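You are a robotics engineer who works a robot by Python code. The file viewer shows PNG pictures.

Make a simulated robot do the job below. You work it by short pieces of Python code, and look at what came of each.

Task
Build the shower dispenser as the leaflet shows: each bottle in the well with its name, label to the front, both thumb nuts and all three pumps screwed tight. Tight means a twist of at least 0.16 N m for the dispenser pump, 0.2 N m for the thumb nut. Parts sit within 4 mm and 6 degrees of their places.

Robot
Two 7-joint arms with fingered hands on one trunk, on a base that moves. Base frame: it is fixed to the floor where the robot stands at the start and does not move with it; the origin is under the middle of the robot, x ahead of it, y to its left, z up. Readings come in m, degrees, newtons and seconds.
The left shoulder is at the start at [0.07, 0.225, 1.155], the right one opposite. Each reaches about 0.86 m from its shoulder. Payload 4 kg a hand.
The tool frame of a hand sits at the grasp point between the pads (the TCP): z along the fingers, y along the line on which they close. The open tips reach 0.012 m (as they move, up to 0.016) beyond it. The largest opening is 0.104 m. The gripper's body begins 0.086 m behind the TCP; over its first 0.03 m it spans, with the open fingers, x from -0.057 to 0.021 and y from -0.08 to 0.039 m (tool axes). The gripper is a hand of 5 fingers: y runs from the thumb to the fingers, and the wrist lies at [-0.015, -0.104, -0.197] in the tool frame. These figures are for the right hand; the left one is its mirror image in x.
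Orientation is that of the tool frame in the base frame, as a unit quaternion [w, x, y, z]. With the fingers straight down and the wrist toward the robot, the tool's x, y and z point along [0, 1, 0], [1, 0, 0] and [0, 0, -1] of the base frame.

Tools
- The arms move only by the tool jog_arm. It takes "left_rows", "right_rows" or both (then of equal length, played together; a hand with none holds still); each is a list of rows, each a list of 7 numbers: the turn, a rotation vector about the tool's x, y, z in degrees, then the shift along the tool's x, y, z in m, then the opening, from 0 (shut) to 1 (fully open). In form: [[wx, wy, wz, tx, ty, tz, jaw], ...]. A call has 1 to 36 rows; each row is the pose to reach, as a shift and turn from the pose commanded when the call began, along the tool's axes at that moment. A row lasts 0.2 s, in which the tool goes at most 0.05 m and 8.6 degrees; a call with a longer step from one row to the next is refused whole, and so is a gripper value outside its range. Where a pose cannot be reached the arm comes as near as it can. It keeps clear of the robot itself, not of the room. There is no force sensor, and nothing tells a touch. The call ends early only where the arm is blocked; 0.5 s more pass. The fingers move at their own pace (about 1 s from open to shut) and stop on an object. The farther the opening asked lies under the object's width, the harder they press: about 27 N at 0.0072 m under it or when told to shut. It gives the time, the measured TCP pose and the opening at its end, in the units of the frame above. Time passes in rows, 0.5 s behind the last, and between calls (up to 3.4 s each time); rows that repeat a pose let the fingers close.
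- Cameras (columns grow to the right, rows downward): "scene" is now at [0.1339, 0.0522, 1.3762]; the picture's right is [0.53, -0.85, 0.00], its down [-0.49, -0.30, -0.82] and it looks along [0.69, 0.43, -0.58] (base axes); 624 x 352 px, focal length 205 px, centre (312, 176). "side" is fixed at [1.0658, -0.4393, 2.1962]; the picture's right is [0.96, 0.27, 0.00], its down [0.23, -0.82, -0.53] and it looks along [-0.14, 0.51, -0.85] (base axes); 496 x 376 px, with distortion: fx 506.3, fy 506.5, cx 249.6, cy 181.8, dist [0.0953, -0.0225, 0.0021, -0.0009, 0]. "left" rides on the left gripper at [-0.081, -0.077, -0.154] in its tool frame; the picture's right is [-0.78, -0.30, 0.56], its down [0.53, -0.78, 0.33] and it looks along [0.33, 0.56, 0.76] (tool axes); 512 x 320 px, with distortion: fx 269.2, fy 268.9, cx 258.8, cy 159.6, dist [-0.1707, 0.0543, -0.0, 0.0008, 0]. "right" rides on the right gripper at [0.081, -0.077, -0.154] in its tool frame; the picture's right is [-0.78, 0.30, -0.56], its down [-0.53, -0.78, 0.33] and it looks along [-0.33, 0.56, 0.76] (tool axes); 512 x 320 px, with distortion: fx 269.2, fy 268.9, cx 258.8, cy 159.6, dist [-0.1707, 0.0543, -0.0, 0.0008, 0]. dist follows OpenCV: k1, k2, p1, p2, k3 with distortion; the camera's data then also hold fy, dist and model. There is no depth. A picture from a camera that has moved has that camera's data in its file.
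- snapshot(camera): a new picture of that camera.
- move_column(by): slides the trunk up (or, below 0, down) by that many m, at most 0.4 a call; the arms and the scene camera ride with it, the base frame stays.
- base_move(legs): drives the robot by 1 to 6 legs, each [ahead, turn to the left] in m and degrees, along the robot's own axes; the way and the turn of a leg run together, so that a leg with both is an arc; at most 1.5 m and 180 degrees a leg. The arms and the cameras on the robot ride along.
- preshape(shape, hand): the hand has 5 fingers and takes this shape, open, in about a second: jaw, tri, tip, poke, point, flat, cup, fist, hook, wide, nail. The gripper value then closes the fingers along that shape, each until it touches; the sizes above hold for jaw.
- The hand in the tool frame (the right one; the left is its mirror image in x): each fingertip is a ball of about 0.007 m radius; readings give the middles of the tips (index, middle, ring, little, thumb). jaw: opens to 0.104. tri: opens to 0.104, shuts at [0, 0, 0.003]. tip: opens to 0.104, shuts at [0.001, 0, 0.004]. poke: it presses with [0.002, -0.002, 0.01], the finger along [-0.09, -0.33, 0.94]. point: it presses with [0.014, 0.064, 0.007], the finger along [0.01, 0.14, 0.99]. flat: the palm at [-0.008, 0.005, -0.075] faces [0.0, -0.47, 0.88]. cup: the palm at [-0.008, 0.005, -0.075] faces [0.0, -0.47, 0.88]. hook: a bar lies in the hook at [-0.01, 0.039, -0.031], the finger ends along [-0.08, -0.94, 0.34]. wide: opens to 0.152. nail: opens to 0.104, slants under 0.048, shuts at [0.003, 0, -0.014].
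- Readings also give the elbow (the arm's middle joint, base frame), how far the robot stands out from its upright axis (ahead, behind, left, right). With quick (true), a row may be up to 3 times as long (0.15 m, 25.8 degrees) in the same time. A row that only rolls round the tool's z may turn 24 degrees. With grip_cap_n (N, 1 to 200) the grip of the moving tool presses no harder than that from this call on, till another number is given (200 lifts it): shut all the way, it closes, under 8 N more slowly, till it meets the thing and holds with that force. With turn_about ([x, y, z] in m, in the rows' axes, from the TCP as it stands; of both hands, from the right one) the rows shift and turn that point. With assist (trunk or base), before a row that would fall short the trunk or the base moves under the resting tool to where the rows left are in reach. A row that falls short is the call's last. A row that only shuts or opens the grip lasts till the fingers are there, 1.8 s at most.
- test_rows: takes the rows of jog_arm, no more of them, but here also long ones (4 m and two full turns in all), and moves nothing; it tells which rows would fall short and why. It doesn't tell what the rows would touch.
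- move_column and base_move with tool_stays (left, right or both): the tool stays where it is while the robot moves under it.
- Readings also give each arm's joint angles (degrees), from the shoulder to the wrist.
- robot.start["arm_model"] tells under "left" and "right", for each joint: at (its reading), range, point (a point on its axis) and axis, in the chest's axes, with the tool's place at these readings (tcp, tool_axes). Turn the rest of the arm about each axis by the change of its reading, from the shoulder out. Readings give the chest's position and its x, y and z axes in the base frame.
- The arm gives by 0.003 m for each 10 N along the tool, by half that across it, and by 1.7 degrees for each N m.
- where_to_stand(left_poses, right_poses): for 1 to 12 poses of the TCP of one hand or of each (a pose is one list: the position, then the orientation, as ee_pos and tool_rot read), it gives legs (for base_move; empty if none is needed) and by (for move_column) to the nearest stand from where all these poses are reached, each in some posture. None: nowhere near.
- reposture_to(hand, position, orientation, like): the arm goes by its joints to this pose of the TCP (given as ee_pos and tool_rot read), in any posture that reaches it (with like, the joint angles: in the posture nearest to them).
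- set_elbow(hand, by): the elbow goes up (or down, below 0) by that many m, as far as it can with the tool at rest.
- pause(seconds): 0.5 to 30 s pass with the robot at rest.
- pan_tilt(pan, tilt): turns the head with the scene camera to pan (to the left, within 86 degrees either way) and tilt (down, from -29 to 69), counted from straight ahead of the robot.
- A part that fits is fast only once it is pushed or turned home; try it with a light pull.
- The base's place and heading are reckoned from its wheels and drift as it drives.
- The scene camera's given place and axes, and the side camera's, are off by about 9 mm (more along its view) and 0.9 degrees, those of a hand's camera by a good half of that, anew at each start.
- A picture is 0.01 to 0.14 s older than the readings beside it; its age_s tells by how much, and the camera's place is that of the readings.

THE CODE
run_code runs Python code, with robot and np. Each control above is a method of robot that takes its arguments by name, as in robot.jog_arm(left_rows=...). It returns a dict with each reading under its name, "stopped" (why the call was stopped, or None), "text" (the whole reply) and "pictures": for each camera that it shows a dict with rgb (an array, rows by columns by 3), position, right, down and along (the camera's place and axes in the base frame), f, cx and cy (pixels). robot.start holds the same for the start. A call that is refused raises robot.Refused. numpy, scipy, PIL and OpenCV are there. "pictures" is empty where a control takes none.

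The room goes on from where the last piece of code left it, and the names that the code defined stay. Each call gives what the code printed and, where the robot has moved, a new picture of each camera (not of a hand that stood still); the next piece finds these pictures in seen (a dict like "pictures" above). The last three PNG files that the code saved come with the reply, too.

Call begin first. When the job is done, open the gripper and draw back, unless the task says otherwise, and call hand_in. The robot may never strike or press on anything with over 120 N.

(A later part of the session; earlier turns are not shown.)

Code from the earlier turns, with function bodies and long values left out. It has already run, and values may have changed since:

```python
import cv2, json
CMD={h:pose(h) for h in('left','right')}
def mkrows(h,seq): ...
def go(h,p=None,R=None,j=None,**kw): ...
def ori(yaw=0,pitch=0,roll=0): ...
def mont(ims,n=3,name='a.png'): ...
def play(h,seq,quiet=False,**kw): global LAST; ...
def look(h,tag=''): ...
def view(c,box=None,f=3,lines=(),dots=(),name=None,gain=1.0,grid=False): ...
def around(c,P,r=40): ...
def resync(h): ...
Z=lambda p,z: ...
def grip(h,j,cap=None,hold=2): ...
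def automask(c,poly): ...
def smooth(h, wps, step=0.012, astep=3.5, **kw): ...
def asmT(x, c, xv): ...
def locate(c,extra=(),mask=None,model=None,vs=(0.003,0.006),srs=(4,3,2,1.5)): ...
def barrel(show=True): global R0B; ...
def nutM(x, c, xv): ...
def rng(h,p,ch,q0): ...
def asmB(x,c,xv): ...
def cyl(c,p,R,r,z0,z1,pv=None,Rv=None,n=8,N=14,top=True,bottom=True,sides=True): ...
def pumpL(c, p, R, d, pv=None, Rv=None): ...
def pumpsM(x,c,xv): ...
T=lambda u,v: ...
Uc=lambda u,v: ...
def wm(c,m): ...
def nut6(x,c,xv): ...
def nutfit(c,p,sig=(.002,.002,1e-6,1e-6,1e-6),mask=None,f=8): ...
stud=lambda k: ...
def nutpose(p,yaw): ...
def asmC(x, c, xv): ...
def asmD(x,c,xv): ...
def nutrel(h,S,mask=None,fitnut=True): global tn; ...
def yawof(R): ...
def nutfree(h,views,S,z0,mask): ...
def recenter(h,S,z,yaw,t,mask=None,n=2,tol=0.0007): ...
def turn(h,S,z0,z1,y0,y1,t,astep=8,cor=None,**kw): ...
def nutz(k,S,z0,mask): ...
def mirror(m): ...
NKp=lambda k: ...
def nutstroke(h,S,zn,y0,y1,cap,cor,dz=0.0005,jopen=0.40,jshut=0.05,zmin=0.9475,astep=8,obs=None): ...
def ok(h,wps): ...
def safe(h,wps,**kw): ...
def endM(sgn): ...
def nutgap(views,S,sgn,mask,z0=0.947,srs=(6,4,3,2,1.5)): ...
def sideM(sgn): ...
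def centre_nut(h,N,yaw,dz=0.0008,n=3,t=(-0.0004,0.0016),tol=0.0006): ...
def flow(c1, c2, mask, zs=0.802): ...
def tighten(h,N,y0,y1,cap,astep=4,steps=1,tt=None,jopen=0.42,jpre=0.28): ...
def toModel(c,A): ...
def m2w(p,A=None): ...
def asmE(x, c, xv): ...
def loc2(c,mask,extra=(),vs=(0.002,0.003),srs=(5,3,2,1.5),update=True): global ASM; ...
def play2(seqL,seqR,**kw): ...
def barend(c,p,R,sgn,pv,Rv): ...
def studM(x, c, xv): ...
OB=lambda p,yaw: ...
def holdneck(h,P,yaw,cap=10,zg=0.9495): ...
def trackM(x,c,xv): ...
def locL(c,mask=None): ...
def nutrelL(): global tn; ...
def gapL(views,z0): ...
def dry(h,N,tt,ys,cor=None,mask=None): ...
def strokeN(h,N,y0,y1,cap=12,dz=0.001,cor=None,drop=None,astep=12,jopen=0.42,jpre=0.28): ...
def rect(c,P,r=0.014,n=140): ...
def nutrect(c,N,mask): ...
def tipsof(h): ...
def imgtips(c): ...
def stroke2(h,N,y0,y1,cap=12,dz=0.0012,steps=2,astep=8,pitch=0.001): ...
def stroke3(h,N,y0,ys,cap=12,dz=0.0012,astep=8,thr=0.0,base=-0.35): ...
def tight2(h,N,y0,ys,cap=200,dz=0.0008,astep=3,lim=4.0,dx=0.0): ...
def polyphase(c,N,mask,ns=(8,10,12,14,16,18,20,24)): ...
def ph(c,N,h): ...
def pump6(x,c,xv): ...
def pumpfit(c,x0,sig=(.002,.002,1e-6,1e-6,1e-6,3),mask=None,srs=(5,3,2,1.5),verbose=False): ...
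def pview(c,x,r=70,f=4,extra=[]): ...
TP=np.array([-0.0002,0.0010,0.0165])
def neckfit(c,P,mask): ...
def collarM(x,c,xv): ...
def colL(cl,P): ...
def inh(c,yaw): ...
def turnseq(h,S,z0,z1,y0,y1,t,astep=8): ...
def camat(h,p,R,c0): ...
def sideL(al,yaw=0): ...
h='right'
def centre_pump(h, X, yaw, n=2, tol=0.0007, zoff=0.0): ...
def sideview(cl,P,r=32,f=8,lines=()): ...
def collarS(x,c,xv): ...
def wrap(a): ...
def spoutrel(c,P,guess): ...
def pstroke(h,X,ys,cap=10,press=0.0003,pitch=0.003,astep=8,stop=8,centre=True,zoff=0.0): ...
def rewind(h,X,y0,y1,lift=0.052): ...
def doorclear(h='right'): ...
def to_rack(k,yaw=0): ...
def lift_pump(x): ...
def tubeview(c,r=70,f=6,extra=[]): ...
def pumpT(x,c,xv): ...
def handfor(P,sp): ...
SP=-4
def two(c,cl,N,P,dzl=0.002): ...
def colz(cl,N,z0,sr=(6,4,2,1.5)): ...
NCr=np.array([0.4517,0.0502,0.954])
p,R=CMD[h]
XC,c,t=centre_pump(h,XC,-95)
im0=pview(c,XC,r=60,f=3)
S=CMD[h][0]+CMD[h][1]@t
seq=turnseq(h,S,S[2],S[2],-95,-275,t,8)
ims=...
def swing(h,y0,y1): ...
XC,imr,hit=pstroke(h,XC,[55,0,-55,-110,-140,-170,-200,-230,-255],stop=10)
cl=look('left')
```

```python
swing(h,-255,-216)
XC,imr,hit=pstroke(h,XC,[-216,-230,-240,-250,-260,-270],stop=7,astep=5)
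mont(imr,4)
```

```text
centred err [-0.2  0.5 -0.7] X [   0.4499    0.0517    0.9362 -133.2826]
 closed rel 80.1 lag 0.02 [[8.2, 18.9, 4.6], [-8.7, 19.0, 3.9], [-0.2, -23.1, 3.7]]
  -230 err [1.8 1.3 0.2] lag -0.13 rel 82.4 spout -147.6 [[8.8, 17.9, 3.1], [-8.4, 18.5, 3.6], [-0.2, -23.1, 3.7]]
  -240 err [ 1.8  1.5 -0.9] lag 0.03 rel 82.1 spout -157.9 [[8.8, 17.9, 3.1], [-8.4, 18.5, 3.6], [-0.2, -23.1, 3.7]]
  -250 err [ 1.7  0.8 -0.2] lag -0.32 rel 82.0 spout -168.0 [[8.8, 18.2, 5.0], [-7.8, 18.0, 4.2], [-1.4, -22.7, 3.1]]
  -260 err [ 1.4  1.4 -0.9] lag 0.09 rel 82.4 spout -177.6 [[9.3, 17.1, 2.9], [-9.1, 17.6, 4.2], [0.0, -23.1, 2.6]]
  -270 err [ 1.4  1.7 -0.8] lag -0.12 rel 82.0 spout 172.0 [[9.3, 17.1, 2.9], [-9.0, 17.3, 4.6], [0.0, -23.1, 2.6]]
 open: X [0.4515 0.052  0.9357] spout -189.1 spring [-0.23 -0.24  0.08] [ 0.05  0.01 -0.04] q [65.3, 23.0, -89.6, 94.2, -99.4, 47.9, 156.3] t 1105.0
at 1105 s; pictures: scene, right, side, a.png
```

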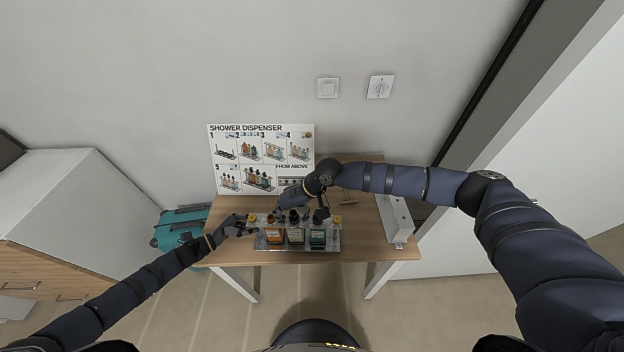

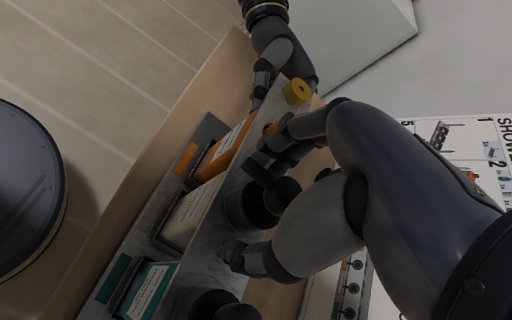

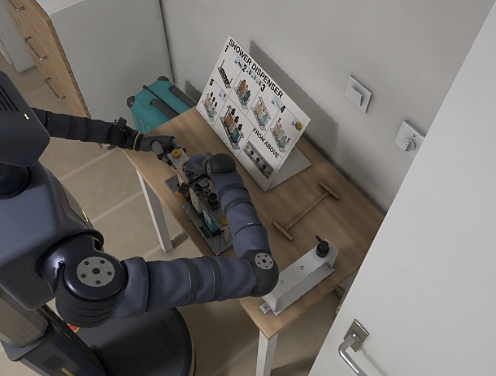

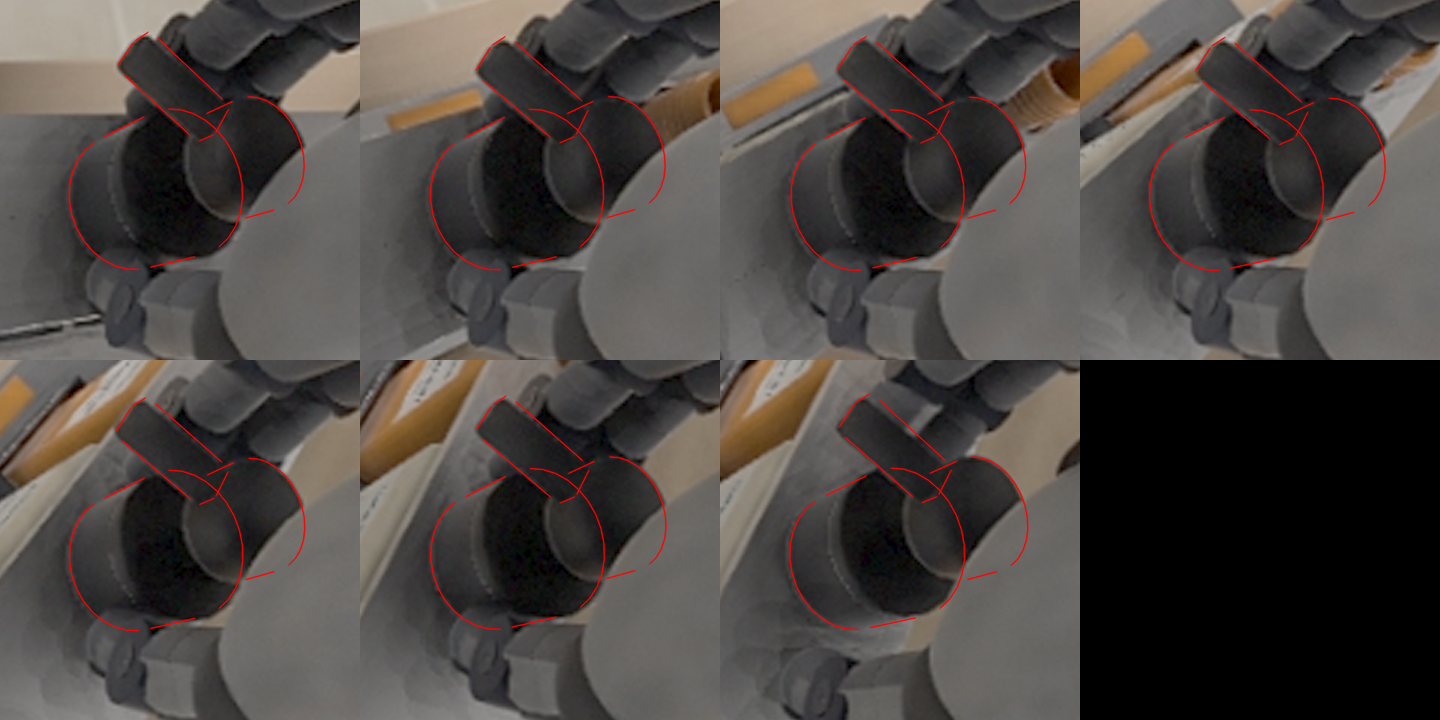

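```python
rewind(h,XC,-270,62); XC[5]=wrap(XC[5]-62)+62
cl=look('left'); s0=sideview(cl,XC[:3])
XC,imr,hit=pstroke(h,XC,list(range(62,-200,-15)),stop=8,astep=7.5)
cl=look('left')
mont(imr[-3:]+[cv2.resize(s0,(360,360)),cv2.resize(sideview(cl,XC[:3]),(360,360))],5)
```

```text
centred err [-0.8 -1.2  0.3] X [  0.4526   0.0529   0.9357 173.7995]
 closed rel 113.4 lag -0.02 [[8.5, 20.4, 4.1], [-9.4, 21.0, 4.2], [0.3, -20.8, 2.8]]
  47 err [-1.3 -0.5 -0. ] lag 0.2 rel 117.3 spout 164.3 [[9.1, 18.6, 5.1], [-9.4, 21.0, 4.2], [-0.7, -20.8, 3.6]]
  32 err [-1.4 -0.4 -0.4] lag 0.23 rel 128.5 spout 160.5 [[8.9, 20.4, 4.6], [-10.4, 20.3, 4.2], [-3.4, -19.9, 2.7]]
 open: X [0.4514 0.0525 0.9356] spout 162.4 spring [-0.03  0.05 -0.08] [-0.05  0.04 -0.07] q [76.7, 17.9, -109.9, 108.5, -149.1, 60.0, -99.9] t 1120.2
at 1120 s; pictures: scene, right, side, a.png
```

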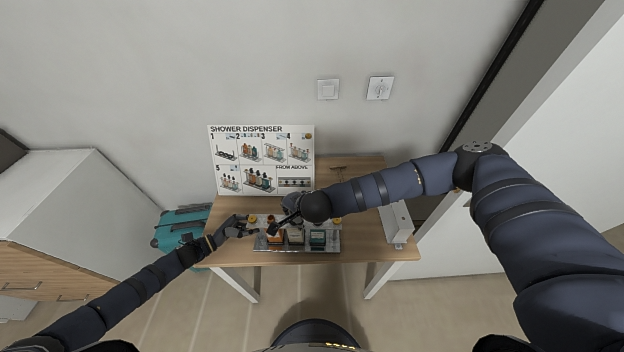

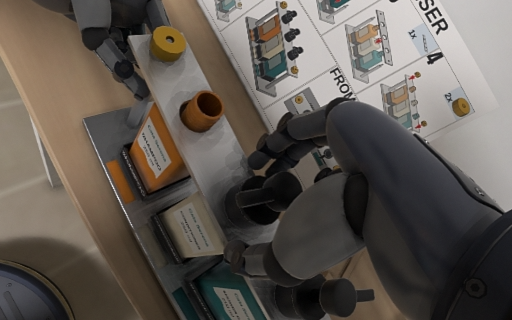

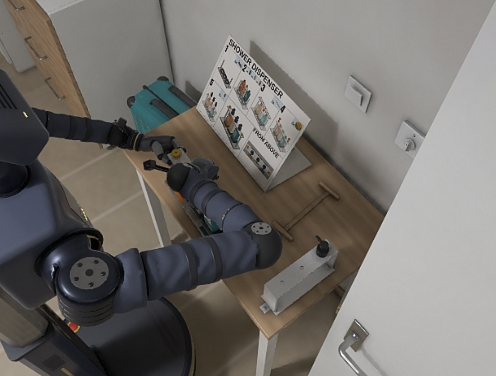

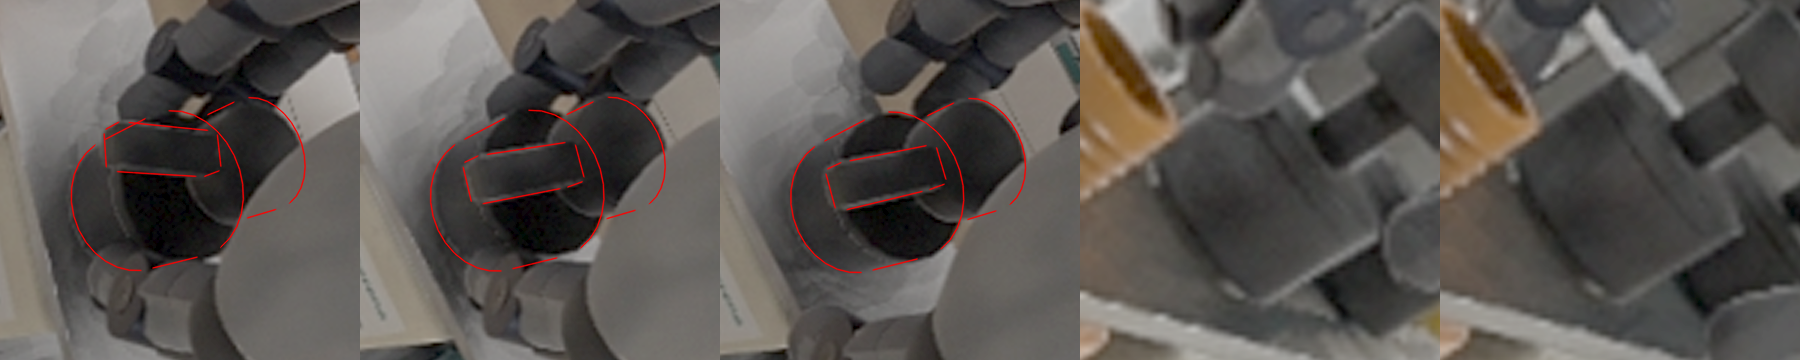

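```python
rewind(h,XC,32,-274); XC[5]=wrap(XC[5]+274)-274; s0=XC[5]
XC,imr,hit=pstroke(h,XC,[-274,-259,-244],cap=16,press=0,stop=14,astep=5); TOT=XC[5]-s0; ims=imr[-2:]
if not hit:
    s0=XC[5]; XC,imr,hit=pstroke(h,XC,[-244,-190,-130,-70,-10,62],press=-0.0003,stop=14,astep=10); TOT+=XC[5]-s0; ims+=imr[-2:]
print('unscrewed',TOT)
mont(ims,4)
```

```text
centred err [ 0.5 -0.1 -0.9] X [   0.4514    0.0526    0.9356 -199.7415]
 closed rel 73.6 lag -0.28 [[9.1, 19.0, 4.0], [-9.4, 17.4, 2.7], [-0.4, -22.2, 3.3]]
  -259 err [ 0.2  1.1 -0.2] lag -0.49 rel 63.2 spout 164.2 [[7.9, 20.3, 4.4], [-11.2, 16.8, 3.3], [3.9, -20.3, 3.1]]
  -244 err [-0.3  0.7 -0.3] lag 0.12 rel 80.2 spout -163.8 [[8.9, 18.5, 4.7], [-8.0, 19.0, 3.2], [-3.9, -21.2, 3.3]]
 open: X [0.4511 0.0524 0.9359] spout -162.5 spring [ 0.2  -0.53  0.1 ] [-0.05  0.02 -0.09] q [66.2, 17.1, -87.7, 81.2, -79.2, 61.0, 118.1] t 1134.2
centred err [-0.5  0.4 -0.4] X [   0.4507    0.0516    0.9359 -163.1663]
 closed rel 80.4 lag -0.0 [[8.5, 19.0, 4.1], [-8.6, 18.9, 4.2], [-0.5, -23.2, 2.7]]
  -190 err [ 1.2 -0.1  1.1] lag -0.19 rel 79.5 spout -110.5 [[8.8, 18.2, 4.1], [-8.6, 17.5, 3.3], [0.3, -21.9, 3.0]]
  -130 err [ 2.7 -0.8  0.6] lag 0.1 rel 77.6 spout -52.4 [[8.8, 18.2, 4.1], [-8.6, 17.5, 3.3], [0.3, -21.9, 3.0]]
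  -70 err [-0.2 -0.7  1. ] lag -0.0 rel 77.3 spout 7.3 [[9.5, 19.1, 4.0], [-8.6, 17.5, 3.3], [0.6, -21.8, 3.1]]
  -10 err [ 1.1 -0.7  0.1] lag -0.18 rel 78.2 spout 68.2 [[9.5, 19.1, 4.0], [-9.4, 20.0, 3.5], [-1.4, -22.2, 1.9]]
  62 err [0.9 0.5 0.1] lag -0.1 rel 76.1 spout 138.1 [[9.5, 19.1, 4.0], [-9.4, 20.0, 3.5], [-0.3, -22.4, 2.7]]
 open: X [0.4521 0.0528 0.9384] spout 140.7 spring [-0.75 -0.65 -0.17] [-0.08  0.13 -0.27] q [92.6, 15.2, -126.7, 104.3, -137.2, 26.9, -119.7] t 1148.8
unscrewed 338.27517053863926
at 1149 s; pictures: scene, right, side, a.png
```

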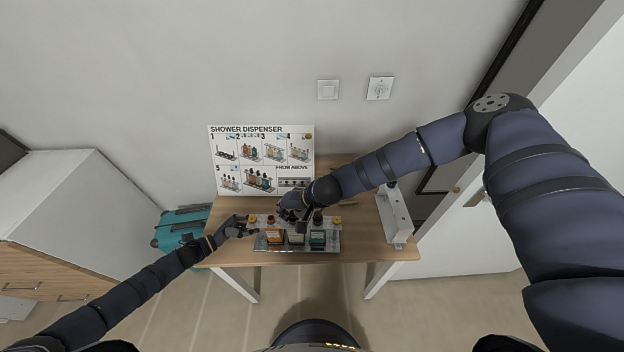

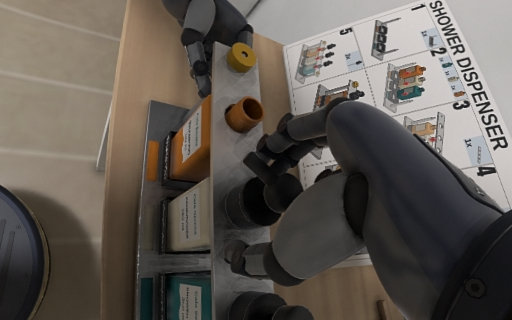

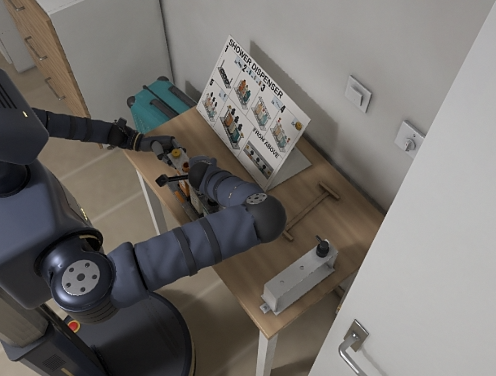

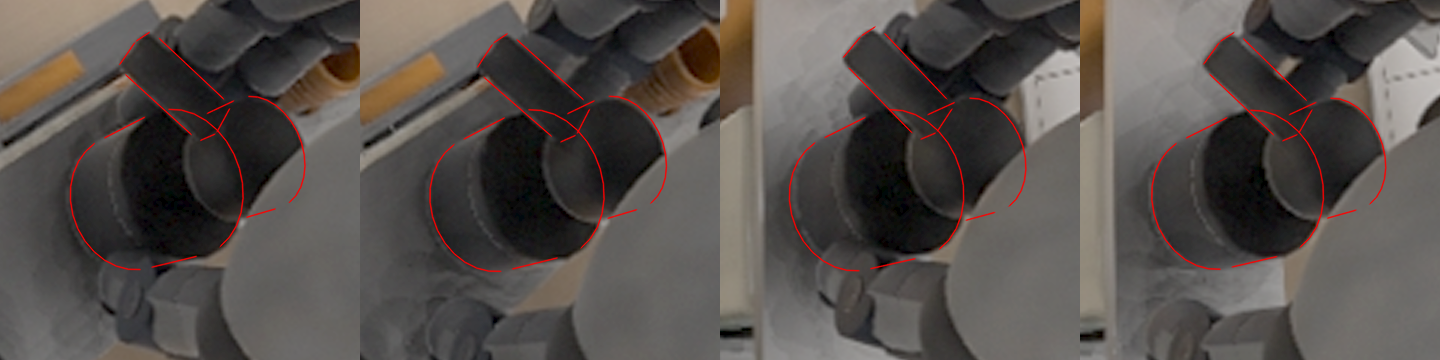

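```python
rewind(h,XC,62,-275); XC[5]=wrap(XC[5]+275)-275; s0=XC[5]
XC,imr,hit=pstroke(h,XC,[-275,-210,-140,-70,0,62],press=-0.0003,stop=14,astep=12); TOT+=XC[5]-s0; ims=imr[-2:]
if not hit:
    swing(h,62,-5); s0=XC[5]
    XC,imr,hit=pstroke(h,XC,[-5,62],press=-0.0003,stop=14,astep=12); TOT+=XC[5]-s0; ims+=imr[-2:]
    rewind(h,XC,62,-270); XC[5]=wrap(XC[5]+270)-270
print('unscrewed',TOT, XC)
cl=look('left'); print(colz(cl,NCr,0.944)[0])
mont(ims,4)
```

```text
centred err [0.3 0.5 0.3] X [   0.4517    0.0521    0.9384 -219.8751]
 closed rel 54.5 lag 0.36 [[8.1, 20.5, 3.4], [-7.9, 20.3, 4.4], [-0.1, -21.0, 2.8]]
  -210 err [ 0.1 -0.1  0.3] lag -0.02 rel 71.2 spout -138.8 [[8.1, 20.5, 3.4], [-9.6, 20.3, 4.6], [0.9, -20.6, 2.6]]
 open: X [0.4508 0.0527 0.9391] spout -143.4 spring [0.49 0.32 1.95] [-0.09 -0.18 -0.12] q [68.8, 5.6, -89.0, 64.1, -71.5, 81.9, 83.6] t 1164.0
unscrewed 414.1309796516972 [   0.4508    0.0527    0.9391    0.       -0.     -143.4479]
0.941326440304472
at 1164 s; pictures: scene, right, side, a.png
```

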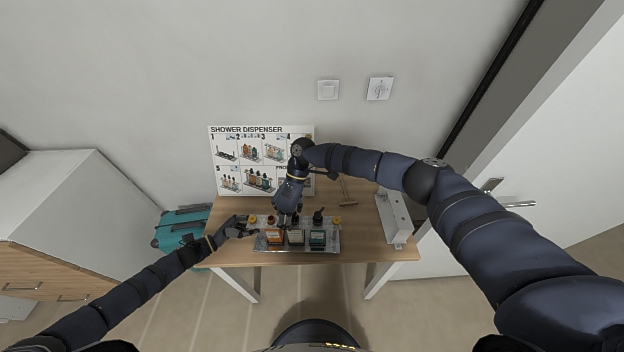

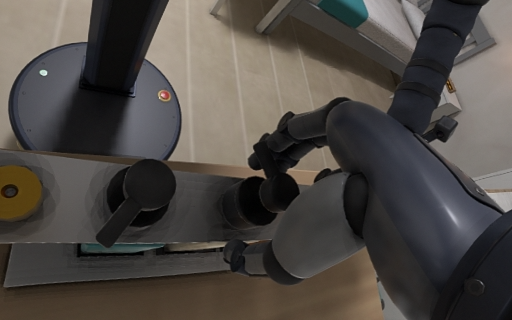

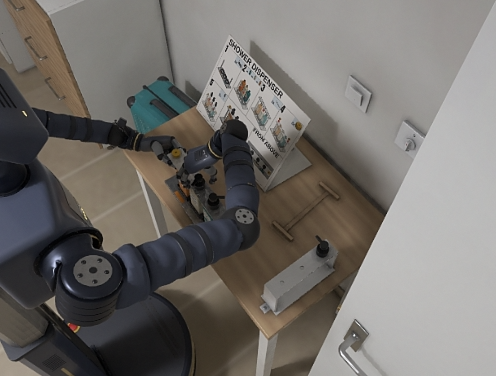

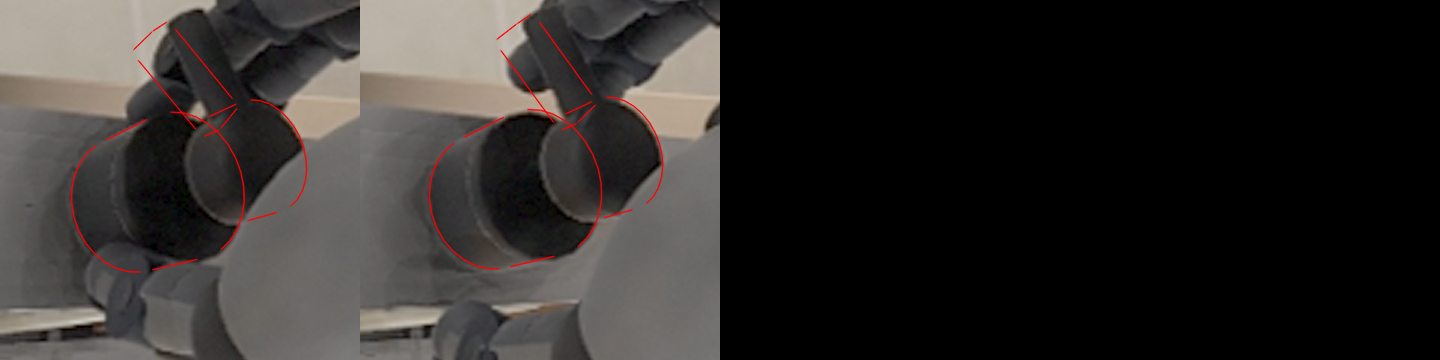

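```python
XC[5]=-155; XC[2]=0.939; TOT=338.3+(-155+219.9)
swing(h,-210,-255); s0=XC[5]
XC,imr,hit=pstroke(h,XC,[-255,-200,-140,-70,0,62],press=-0.0003,stop=14,astep=12); TOT+=XC[5]-s0; ims=imr[:1]+imr[-2:]
if not hit:
    rewind(h,XC,62,-275); XC[5]=wrap(XC[5]+275)-275
print('unscrewed',TOT, XC)
cl=look('left')
mont(ims,3)
```

```text
centred err [ 0.6 -0.   0.1] X [   0.451     0.0532    0.939  -156.5226]
 closed rel 99.6 lag 0.05 [[9.0, 17.8, 3.7], [-9.4, 19.4, 3.3], [-0.3, -22.6, 3.3]]
  -200 err [-0.9 -0.8  0.5] lag 0.14 rel 98.3 spout -101.7 [[9.0, 17.8, 3.7], [-9.4, 19.4, 3.3], [2.1, -21.7, 3.2]]
  -140 err [-0.1 -1.6 -0.2] lag 0.23 rel 99.6 spout -40.4 [[9.0, 17.8, 3.7], [-9.4, 19.4, 3.3], [-0.4, -22.4, 3.4]]
  -70 err [ 0.3 -0.8  0.2] lag 0.06 rel 92.9 spout 22.9 [[9.0, 17.8, 3.7], [-9.4, 19.4, 3.3], [-0.6, -20.8, 2.3]]
  0 err [-1.8  0.1  0.1] lag 0.24 rel 99.6 spout 99.6 [[9.0, 17.8, 3.7], [-9.0, 20.2, 4.1], [-1.5, -21.3, 2.9]]
  62 err [-0.5 -0.2 -0.5] lag 0.14 rel 98.9 spout 160.9 [[9.0, 17.8, 3.7], [-8.8, 19.2, 3.8], [-0.2, -21.0, 3.2]]
 open: X [0.4513 0.0525 0.9416] spout 158.7 spring [-0.06 -0.05 -0.25] [ 0.03  0.09 -0.13] q [92.3, 15.7, -125.7, 104.4, -136.2, 27.3, -121.5] t 1179.0
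unscrewed 716.9153495073385 [   0.4513    0.0525    0.9416    0.       -0.     -201.2847]
at 1186 s; pictures: scene, right, side, a.png
```

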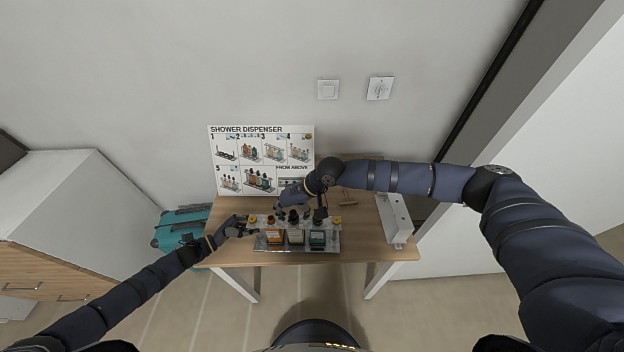

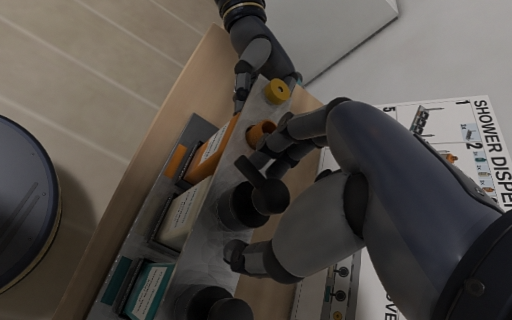

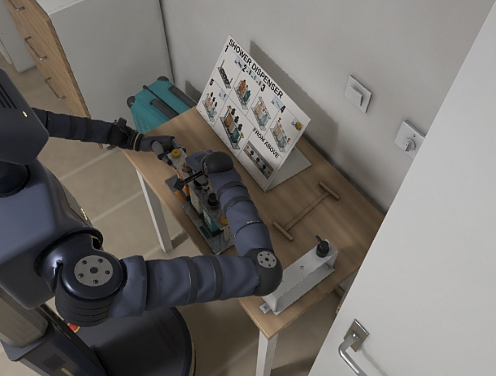

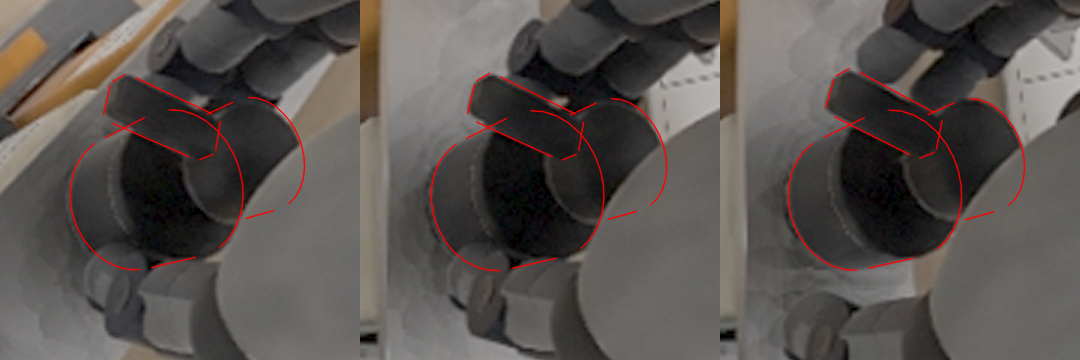

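```python
XC,c,t=centre_pump(h,XC,-275)
p,R=CMD[h]; play(h,[(p,R,0.36),(p,R,0),(p,R,0),(p,R,0)],quiet=True,grip_cap_n=10); ax=p+R@t
cl0=look('left'); ims=[]
z=ax[2]+0.0003
for a,b,dz in ((-275,-200,0.0006),(-200,-125,0.0006),(-125,-90,0.0003),(-90,-50,0.0003),(-50,-50.01,0.003),(-50.01,-50.02,0.003)):
    turn(h,ax,z,z+dz,a,b,t,astep=10,quiet=True); z+=dz
    c=look(h); cl=look('left'); P=c['tp2']+c['tR2']@t; x=spoutrel(c,P,b+74)
    print(b,'P',P,'err',np.round((c['tp2']-CMD[h][0])*1000,1),'spout',round(x[5],1),'colz',round(colz(cl,NCr,P[2]+0.0024,sr=(3,2,1.5))[0],4),tipsof(h))
    ims.append(view(cl,around(cl,NCr-[0,0,0.03],60),4,gain=1.6))
mont(ims,3)
```

```text
centred err [-1.1 -0.2 -0.1] X [   0.4512    0.0526    0.9416 -204.6956]
-200 P [0.4511 0.0524 0.9418] err [ 1.2  0.  -0.7] spout -131.9 colz 0.9446 [[9.4, 20.4, 3.9], [-9.3, 19.9, 3.9], [0.3, -21.0, 3.2]]
-125 P [0.4514 0.0525 0.9431] err [1.4 0.1 0. ] spout -38.5 colz 0.9445 [[9.4, 20.4, 3.9], [-9.3, 19.9, 3.9], [0.3, -21.0, 3.2]]
-90 P [0.4519 0.0525 0.9438] err [1.8 0.2 0.4] spout -13.1 colz 0.9455 [[9.4, 20.4, 3.9], [-9.3, 19.9, 3.9], [0.1, -20.5, 3.0]]
-50 P [0.4508 0.0528 0.9449] err [0.7 0.4 1.2] spout 21.1 colz 0.9469 [[9.4, 20.4, 3.9], [-9.2, 20.9, 3.7], [-1.5, -21.5, 3.2]]
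-50.01 P [0.4489 0.0534 0.9475] err [-1.1  1.   0.8] spout 25.6 colz 0.9487 [[9.4, 20.4, 3.9], [-9.2, 20.9, 3.7], [-0.2, -21.6, 2.0]]
-50.02 P [0.4507 0.0539 0.9501] err [0.7 1.5 0.4] spout 21.3 colz 0.9517 [[9.4, 20.4, 3.9], [-9.2, 20.9, 3.7], [-0.2, -21.6, 2.0]]
at 1199 s; pictures: scene, right, side, a.png
```

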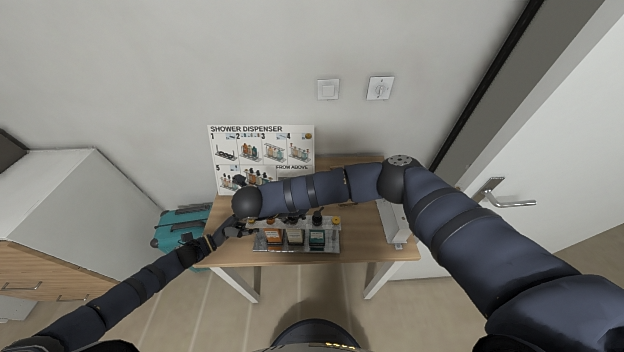

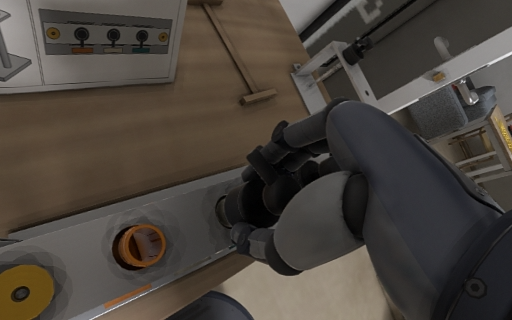

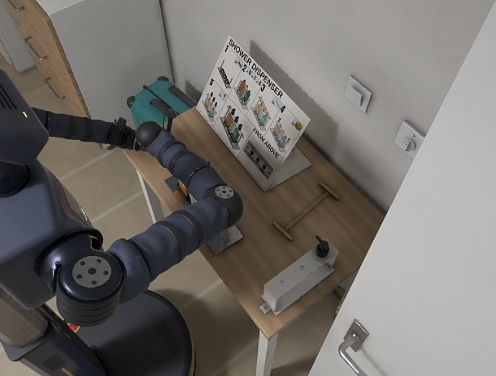

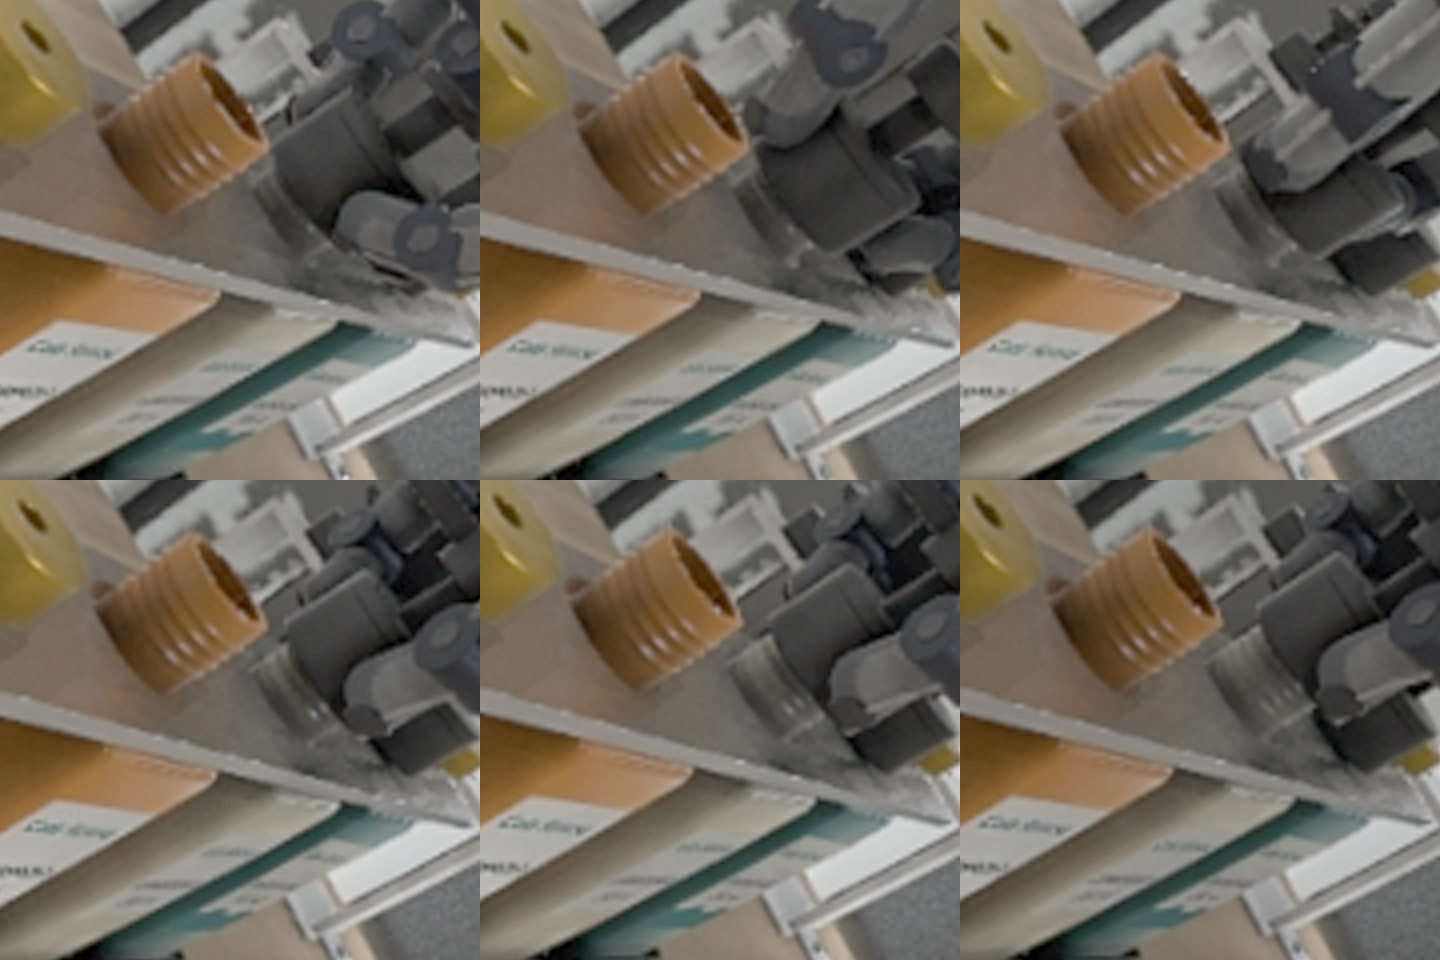

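```python
def setdown(h,N,yaw,t,off=0.0018,colN=None,n=6):
    zp=None
    for k in range(n):
        c=resync(h); zt=(CMD[h][0]+CMD[h][1]@t)[2]-0.0025
        go(h,Z(N,zt)-ori(yaw)@t,ori(yaw),step=0.004,quiet=True); c=resync(h); cl=look('left'); P=c['tp2']+c['tR2']@t
        z,L=colz(cl,colN if colN is not None else N,max(P[2]+off,0.9456),sr=(3,2,1.5)); print(round(zt,4),'hand',P,'left cam z',round(z,4))
        if (zp is not None and zp-z<0.0008 and P[2]<0.945) or P[2]<0.9415: break
        zp=z
    p,R=CMD[h]; go(h,p+[0,0,0.001],R,quiet=True); grip(h,0.5,hold=2)
NCr2=np.array([0.451,0.0525,0.954])
setdown(h,NCr2,-53,t,colN=NCr)
swing(h,-53,-72)
XC=np.array([*NCr2[:2],0.9432,0,0,18]); XC,c,t=centre_pump(h,XC,-72); SC1=XC[5]
cl=look('left'); print(colz(cl,NCr,0.9456,sr=(3,2,1.5))[0])
mont([pview(c,XC,r=60,f=4),sideview(cl,XC[:3],r=30)],2)
```

```text
0.9476 hand [0.4502 0.0525 0.9484] left cam z 0.9492
0.9459 hand [0.4513 0.052  0.9457] left cam z 0.9471
0.9432 hand [0.4517 0.053  0.9434] left cam z 0.9451
0.9409 hand [0.4516 0.052  0.9427] left cam z 0.945
right width 0.0521 tips [[9.0, 32.9, 5.0], [-9.5, 33.2, 4.6], [0.6, -34.4, 3.7]]
centred err [-0.5 -0.2 -0. ] X [ 0.4508  0.055   0.9432 10.1976]
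0.9451217269253639
at 1205 s; pictures: scene, right, side, a.png
```

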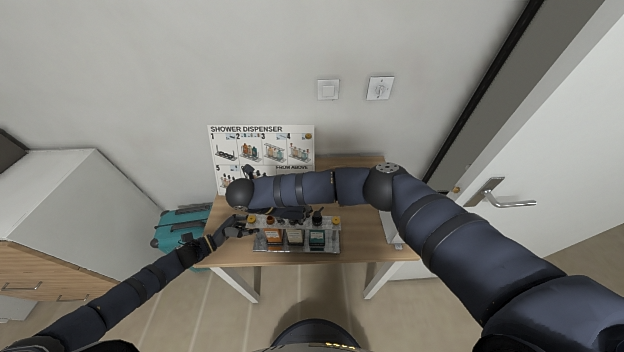

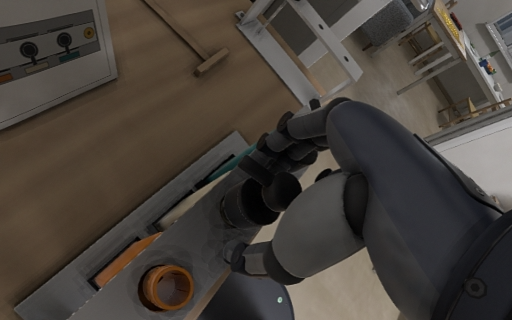

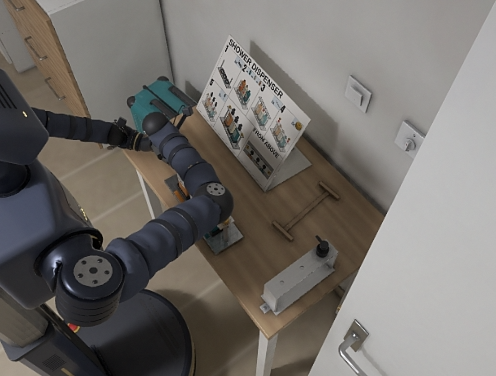

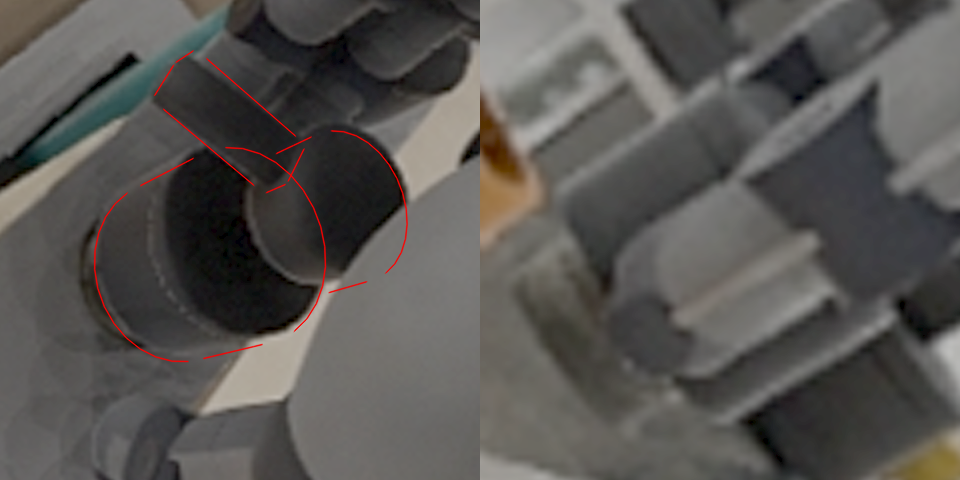

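```python
XC,imr,hit=pstroke(h,XC,[-72,-65],press=-0.0003,stop=14); SC1=XC[5]
swing(h,-65,-73)
XC,imr,hit=pstroke(h,XC,[-73,-120,-170,-220,-274],press=0.001,stop=16); ims=imr[-2:]
cl=look('left'); print('hit',hit,'start',SC1)
if not hit:
    rewind(h,XC,-274,62); XC[5]=wrap(XC[5]-62)+62
    cl=look('left'); print('z',colz(cl,NCr,0.9435,sr=(3,2,1.5))[0])
mont(ims+[cv2.resize(sideview(cl,XC[:3]),(360,360))],3)
```

```text
centred err [-0.4 -0.2 -0. ] X [ 0.4508  0.055   0.9432 10.0842]
 closed rel 82.1 lag -0.27 [[8.9, 20.0, 3.8], [-8.6, 20.0, 3.5], [0.4, -21.9, 3.0]]
  -65 err [ 0.8  0.5 -0.5] lag -0.13 rel 79.6 spout 14.6 [[8.9, 20.0, 3.8], [-8.6, 20.0, 3.5], [1.0, -20.4, 3.2]]
 open: X [0.4529 0.054  0.9432] spout 17.8 spring [-0.19 -0.16 -0.01] [ 0.01  0.04 -0.07] q [69.8, -8.3, -99.8, 78.6, -124.4, 113.6, -26.9] t 1209.9
centred err [ 0.5 -1.7  0.8] X [ 0.4523  0.0533  0.9432 15.6084]
 closed rel 88.3 lag 0.1 [[8.1, 19.0, 3.2], [-9.4, 19.9, 4.3], [0.5, -22.3, 2.6]]
  -120 err [-0.9  0.6 -0.4] lag -0.44 rel 95.8 spout -24.2 [[8.7, 17.6, 4.3], [-8.9, 19.1, 3.0], [0.1, -21.7, 2.0]]
  -170 err [-0.6  0.5  0.5] lag -0.39 rel 96.8 spout -73.2 [[8.7, 17.6, 4.3], [-8.9, 20.6, 3.1], [0.1, -21.1, 2.4]]
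  -220 err [-1.7  1.1  0.3] lag -0.24 rel 97.7 spout -122.3 [[8.7, 17.6, 4.3], [-8.9, 19.2, 4.3], [0.1, -21.1, 2.4]]
  -274 err [-1.1  1.2  0.2] lag -0.0 rel 97.1 spout -176.9 [[8.6, 18.6, 4.3], [-9.3, 20.4, 2.8], [0.6, -21.4, 1.3]]
 open: X [0.4502 0.0542 0.9416] spout -178.7 spring [ 0.4  -1.06 -0.88] [-0.33  0.01 -0.14] q [64.1, 23.8, -88.5, 95.4, -103.2, 47.6, 161.6] t 1223.4
hit False start 17.813504087835483
z 0.9424450837483195
at 1231 s; pictures: scene, right, side, a.png
```

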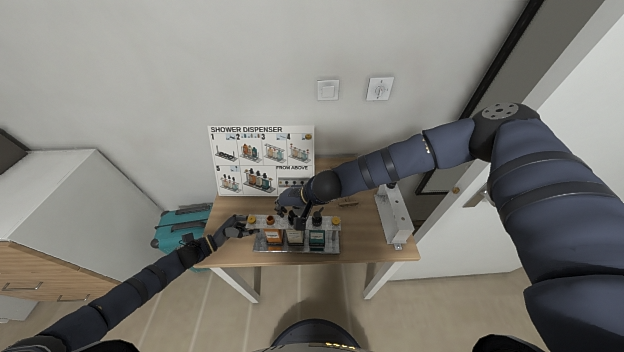

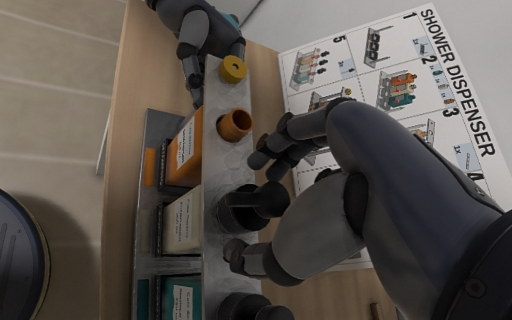

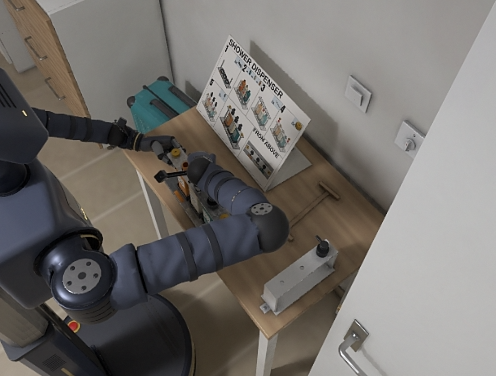

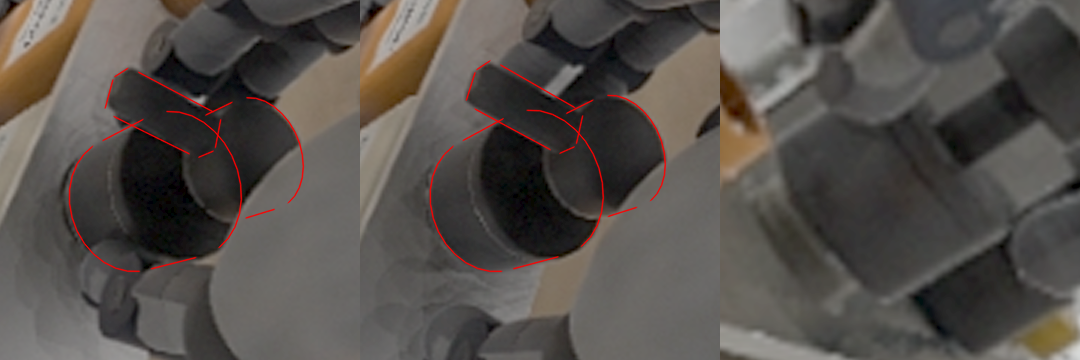

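```python
XC,imr,hit=pstroke(h,XC,[62,0,-70,-140,-210,-275],stop=16,astep=12)
if not hit:
    swing(h,-275,-238); XC,imr,hit=pstroke(h,XC,[-238,-275],stop=16)
if not hit:
    rewind(h,XC,-275,62); XC[5]=wrap(XC[5]-62)+62
    XC,imr,hit=pstroke(h,XC,[62,0,-70,-140,-200,-235],stop=16,astep=12)
print(hit,XC)
mont(imr[-3:],3)
```

```text
centred err [-0.2 -0.6  0.8] X [  0.4521   0.0551   0.9416 182.0371]
 closed rel 122.2 lag 0.17 [[9.1, 18.9, 3.4], [-8.7, 18.6, 3.9], [-0.3, -21.9, 3.4]]
  0 err [-0.2 -0.6  1. ] lag 0.12 rel 125.1 spout 125.1 [[9.1, 18.9, 3.4], [-8.7, 18.6, 3.9], [-0.4, -21.1, 2.5]]
  -70 err [-0.4 -0.2  0.3] lag -0.04 rel 122.8 spout 52.8 [[8.7, 20.8, 3.4], [-8.7, 18.6, 3.9], [0.5, -20.9, 3.2]]
  -140 err [-0.8  0.3  0.3] lag -0.3 rel 121.7 spout -18.3 [[8.7, 20.8, 3.4], [-8.7, 18.6, 3.9], [0.5, -20.9, 3.2]]
  -210 err [-0.4 -0.1 -0.8] lag -0.33 rel 122.3 spout -87.7 [[8.7, 20.8, 3.4], [-8.9, 17.1, 4.1], [0.5, -20.9, 3.2]]
  -275 err [ 0.1  0.3 -0.9] lag -0.06 rel 122.9 spout -152.1 [[9.0, 18.5, 3.8], [-8.9, 17.1, 4.1], [0.5, -20.9, 3.2]]
 open: X [0.4511 0.0546 0.9388] spout -151.3 spring [-0.19  0.32 -0.12] [-0.02  0.03  0.13] q [64.4, 23.2, -88.7, 95.4, -104.1, 47.8, 163.6] t 1244.6
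centred err [ 0.4  0.  -0.7] X [   0.4506    0.055     0.9388 -151.8032]
 closed rel 85.6 lag 0.07 [[9.2, 19.5, 3.5], [-8.5, 19.2, 2.9], [-0.2, -22.3, 2.3]]
  -275 err [-0.  -0.2  0.2] lag -0.12 rel 86.0 spout 171.0 [[9.2, 19.5, 3.5], [-8.6, 19.1, 4.4], [-0.2, -22.3, 2.3]]
 open: X [0.4512 0.055  0.9385] spout -188.0 spring [-0.09  0.36  0.1 ] [-0.    0.02  0.1 ] q [65.3, 23.5, -90.7, 95.8, -104.5, 45.7, 164.6] t 1252.2
centred err [ 0.5 -0.5  0.6] X [  0.4516   0.0556   0.9385 173.9195]
 closed rel 112.2 lag -0.1 [[9.3, 20.6, 3.8], [-8.9, 19.8, 4.3], [-0.3, -20.5, 2.9]]
  0 err [0.5 0.6 0.7] lag 0.15 rel 115.4 spout 115.4 [[9.1, 19.0, 4.1], [-8.9, 19.8, 4.3], [-1.4, -21.6, 3.2]]
  -70 err [-0.4 -0.2  0.6] lag -0.01 rel 115.4 spout 45.4 [[9.2, 20.3, 3.0], [-8.9, 19.8, 4.3], [0.4, -21.0, 3.3]]
  -140 err [ 0.6 -0.3  1.4] lag 0.1 rel 114.7 spout -25.3 [[8.6, 21.0, 3.5], [-8.9, 20.8, 3.8], [0.4, -20.2, 2.1]]
  -200 err [-0.2 -0.7  0.8] lag 0.12 rel 113.3 spout -86.7 [[8.7, 20.2, 4.3], [-8.9, 20.8, 3.8], [1.4, -19.7, 2.8]]
  -235 err [-0.  -0.1  0.8] lag 0.2 rel 109.1 spout -125.9 [[8.7, 20.2, 4.3], [-8.3, 20.4, 4.2], [-0.6, -22.1, 2.6]]
 open: X [0.4501 0.0545 0.936 ] spout -122.9 spring [ 0.8  -0.31  0.12] [0.03 0.01 0.16] q [63.6, 13.3, -83.1, 75.5, -79.7, 69.7, 108.0] t 1273.6
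False [   0.4501    0.0545    0.936     0.       -0.     -122.9039]
at 1274 s; pictures: scene, right, side, a.png
```

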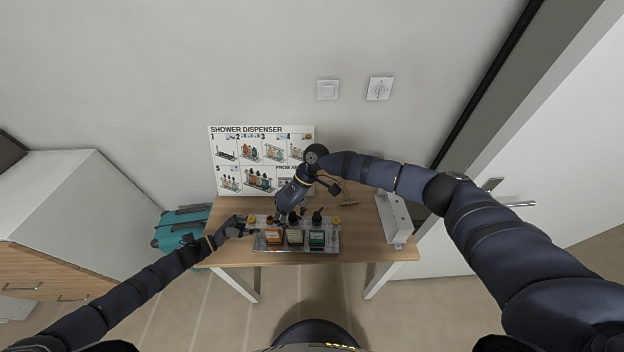

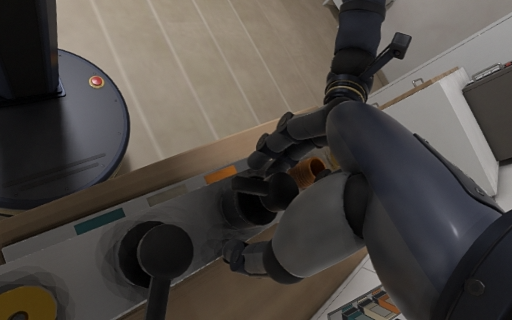

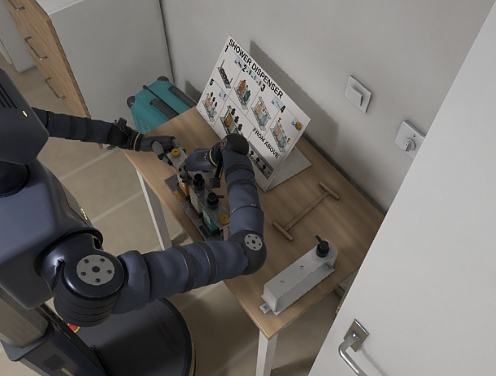

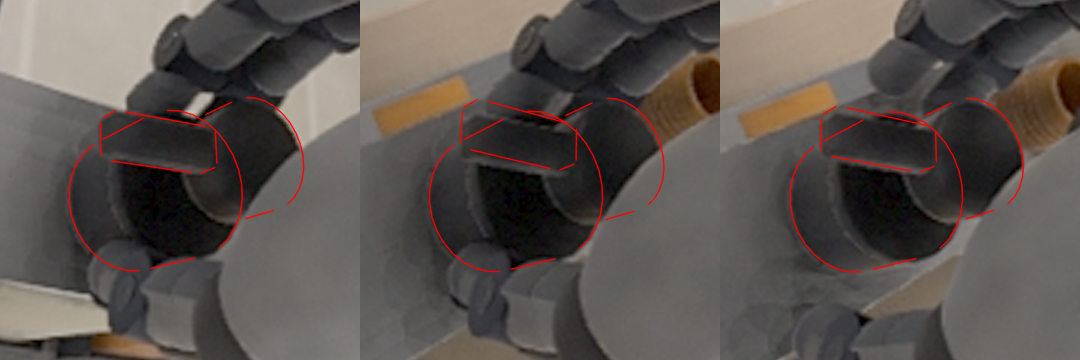

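```python
swing(h,-235,-205)
XC,imr,hit=pstroke(h,XC,[-205,-220,-230,-240,-250,-260,-270],stop=8,astep=5)
mont(imr,4)
```

```text
centred err [-0.4  0.5 -1.1] X [   0.4514    0.0532    0.936  -121.6024]
 closed rel 82.1 lag 0.14 [[8.9, 19.1, 4.1], [-8.8, 18.9, 2.3], [-0.2, -21.4, 4.0]]
  -220 err [-0.2  0.9  0.3] lag 0.0 rel 82.4 spout -137.6 [[8.9, 19.1, 4.1], [-8.8, 18.9, 2.3], [0.5, -22.5, 2.8]]
  -230 err [0.  0.9 1.7] lag 0.15 rel 86.5 spout -143.5 [[8.9, 19.1, 4.1], [-9.5, 19.0, 3.2], [-0.1, -21.9, 3.1]]
  -240 err [0.4 1.6 1.1] lag 0.06 rel 94.2 spout -145.8 [[8.9, 17.8, 3.8], [-9.5, 19.0, 3.2], [-1.1, -22.3, 1.9]]
 open: X [0.4493 0.0552 0.9358] spout -146.1 spring [-0.48 -0.06  0.22] [ 0.06  0.   -0.12] q [63.3, 15.4, -83.7, 79.2, -81.6, 65.5, 114.3] t 1284.3
at 1284 s; pictures: scene, right, side, a.png
```

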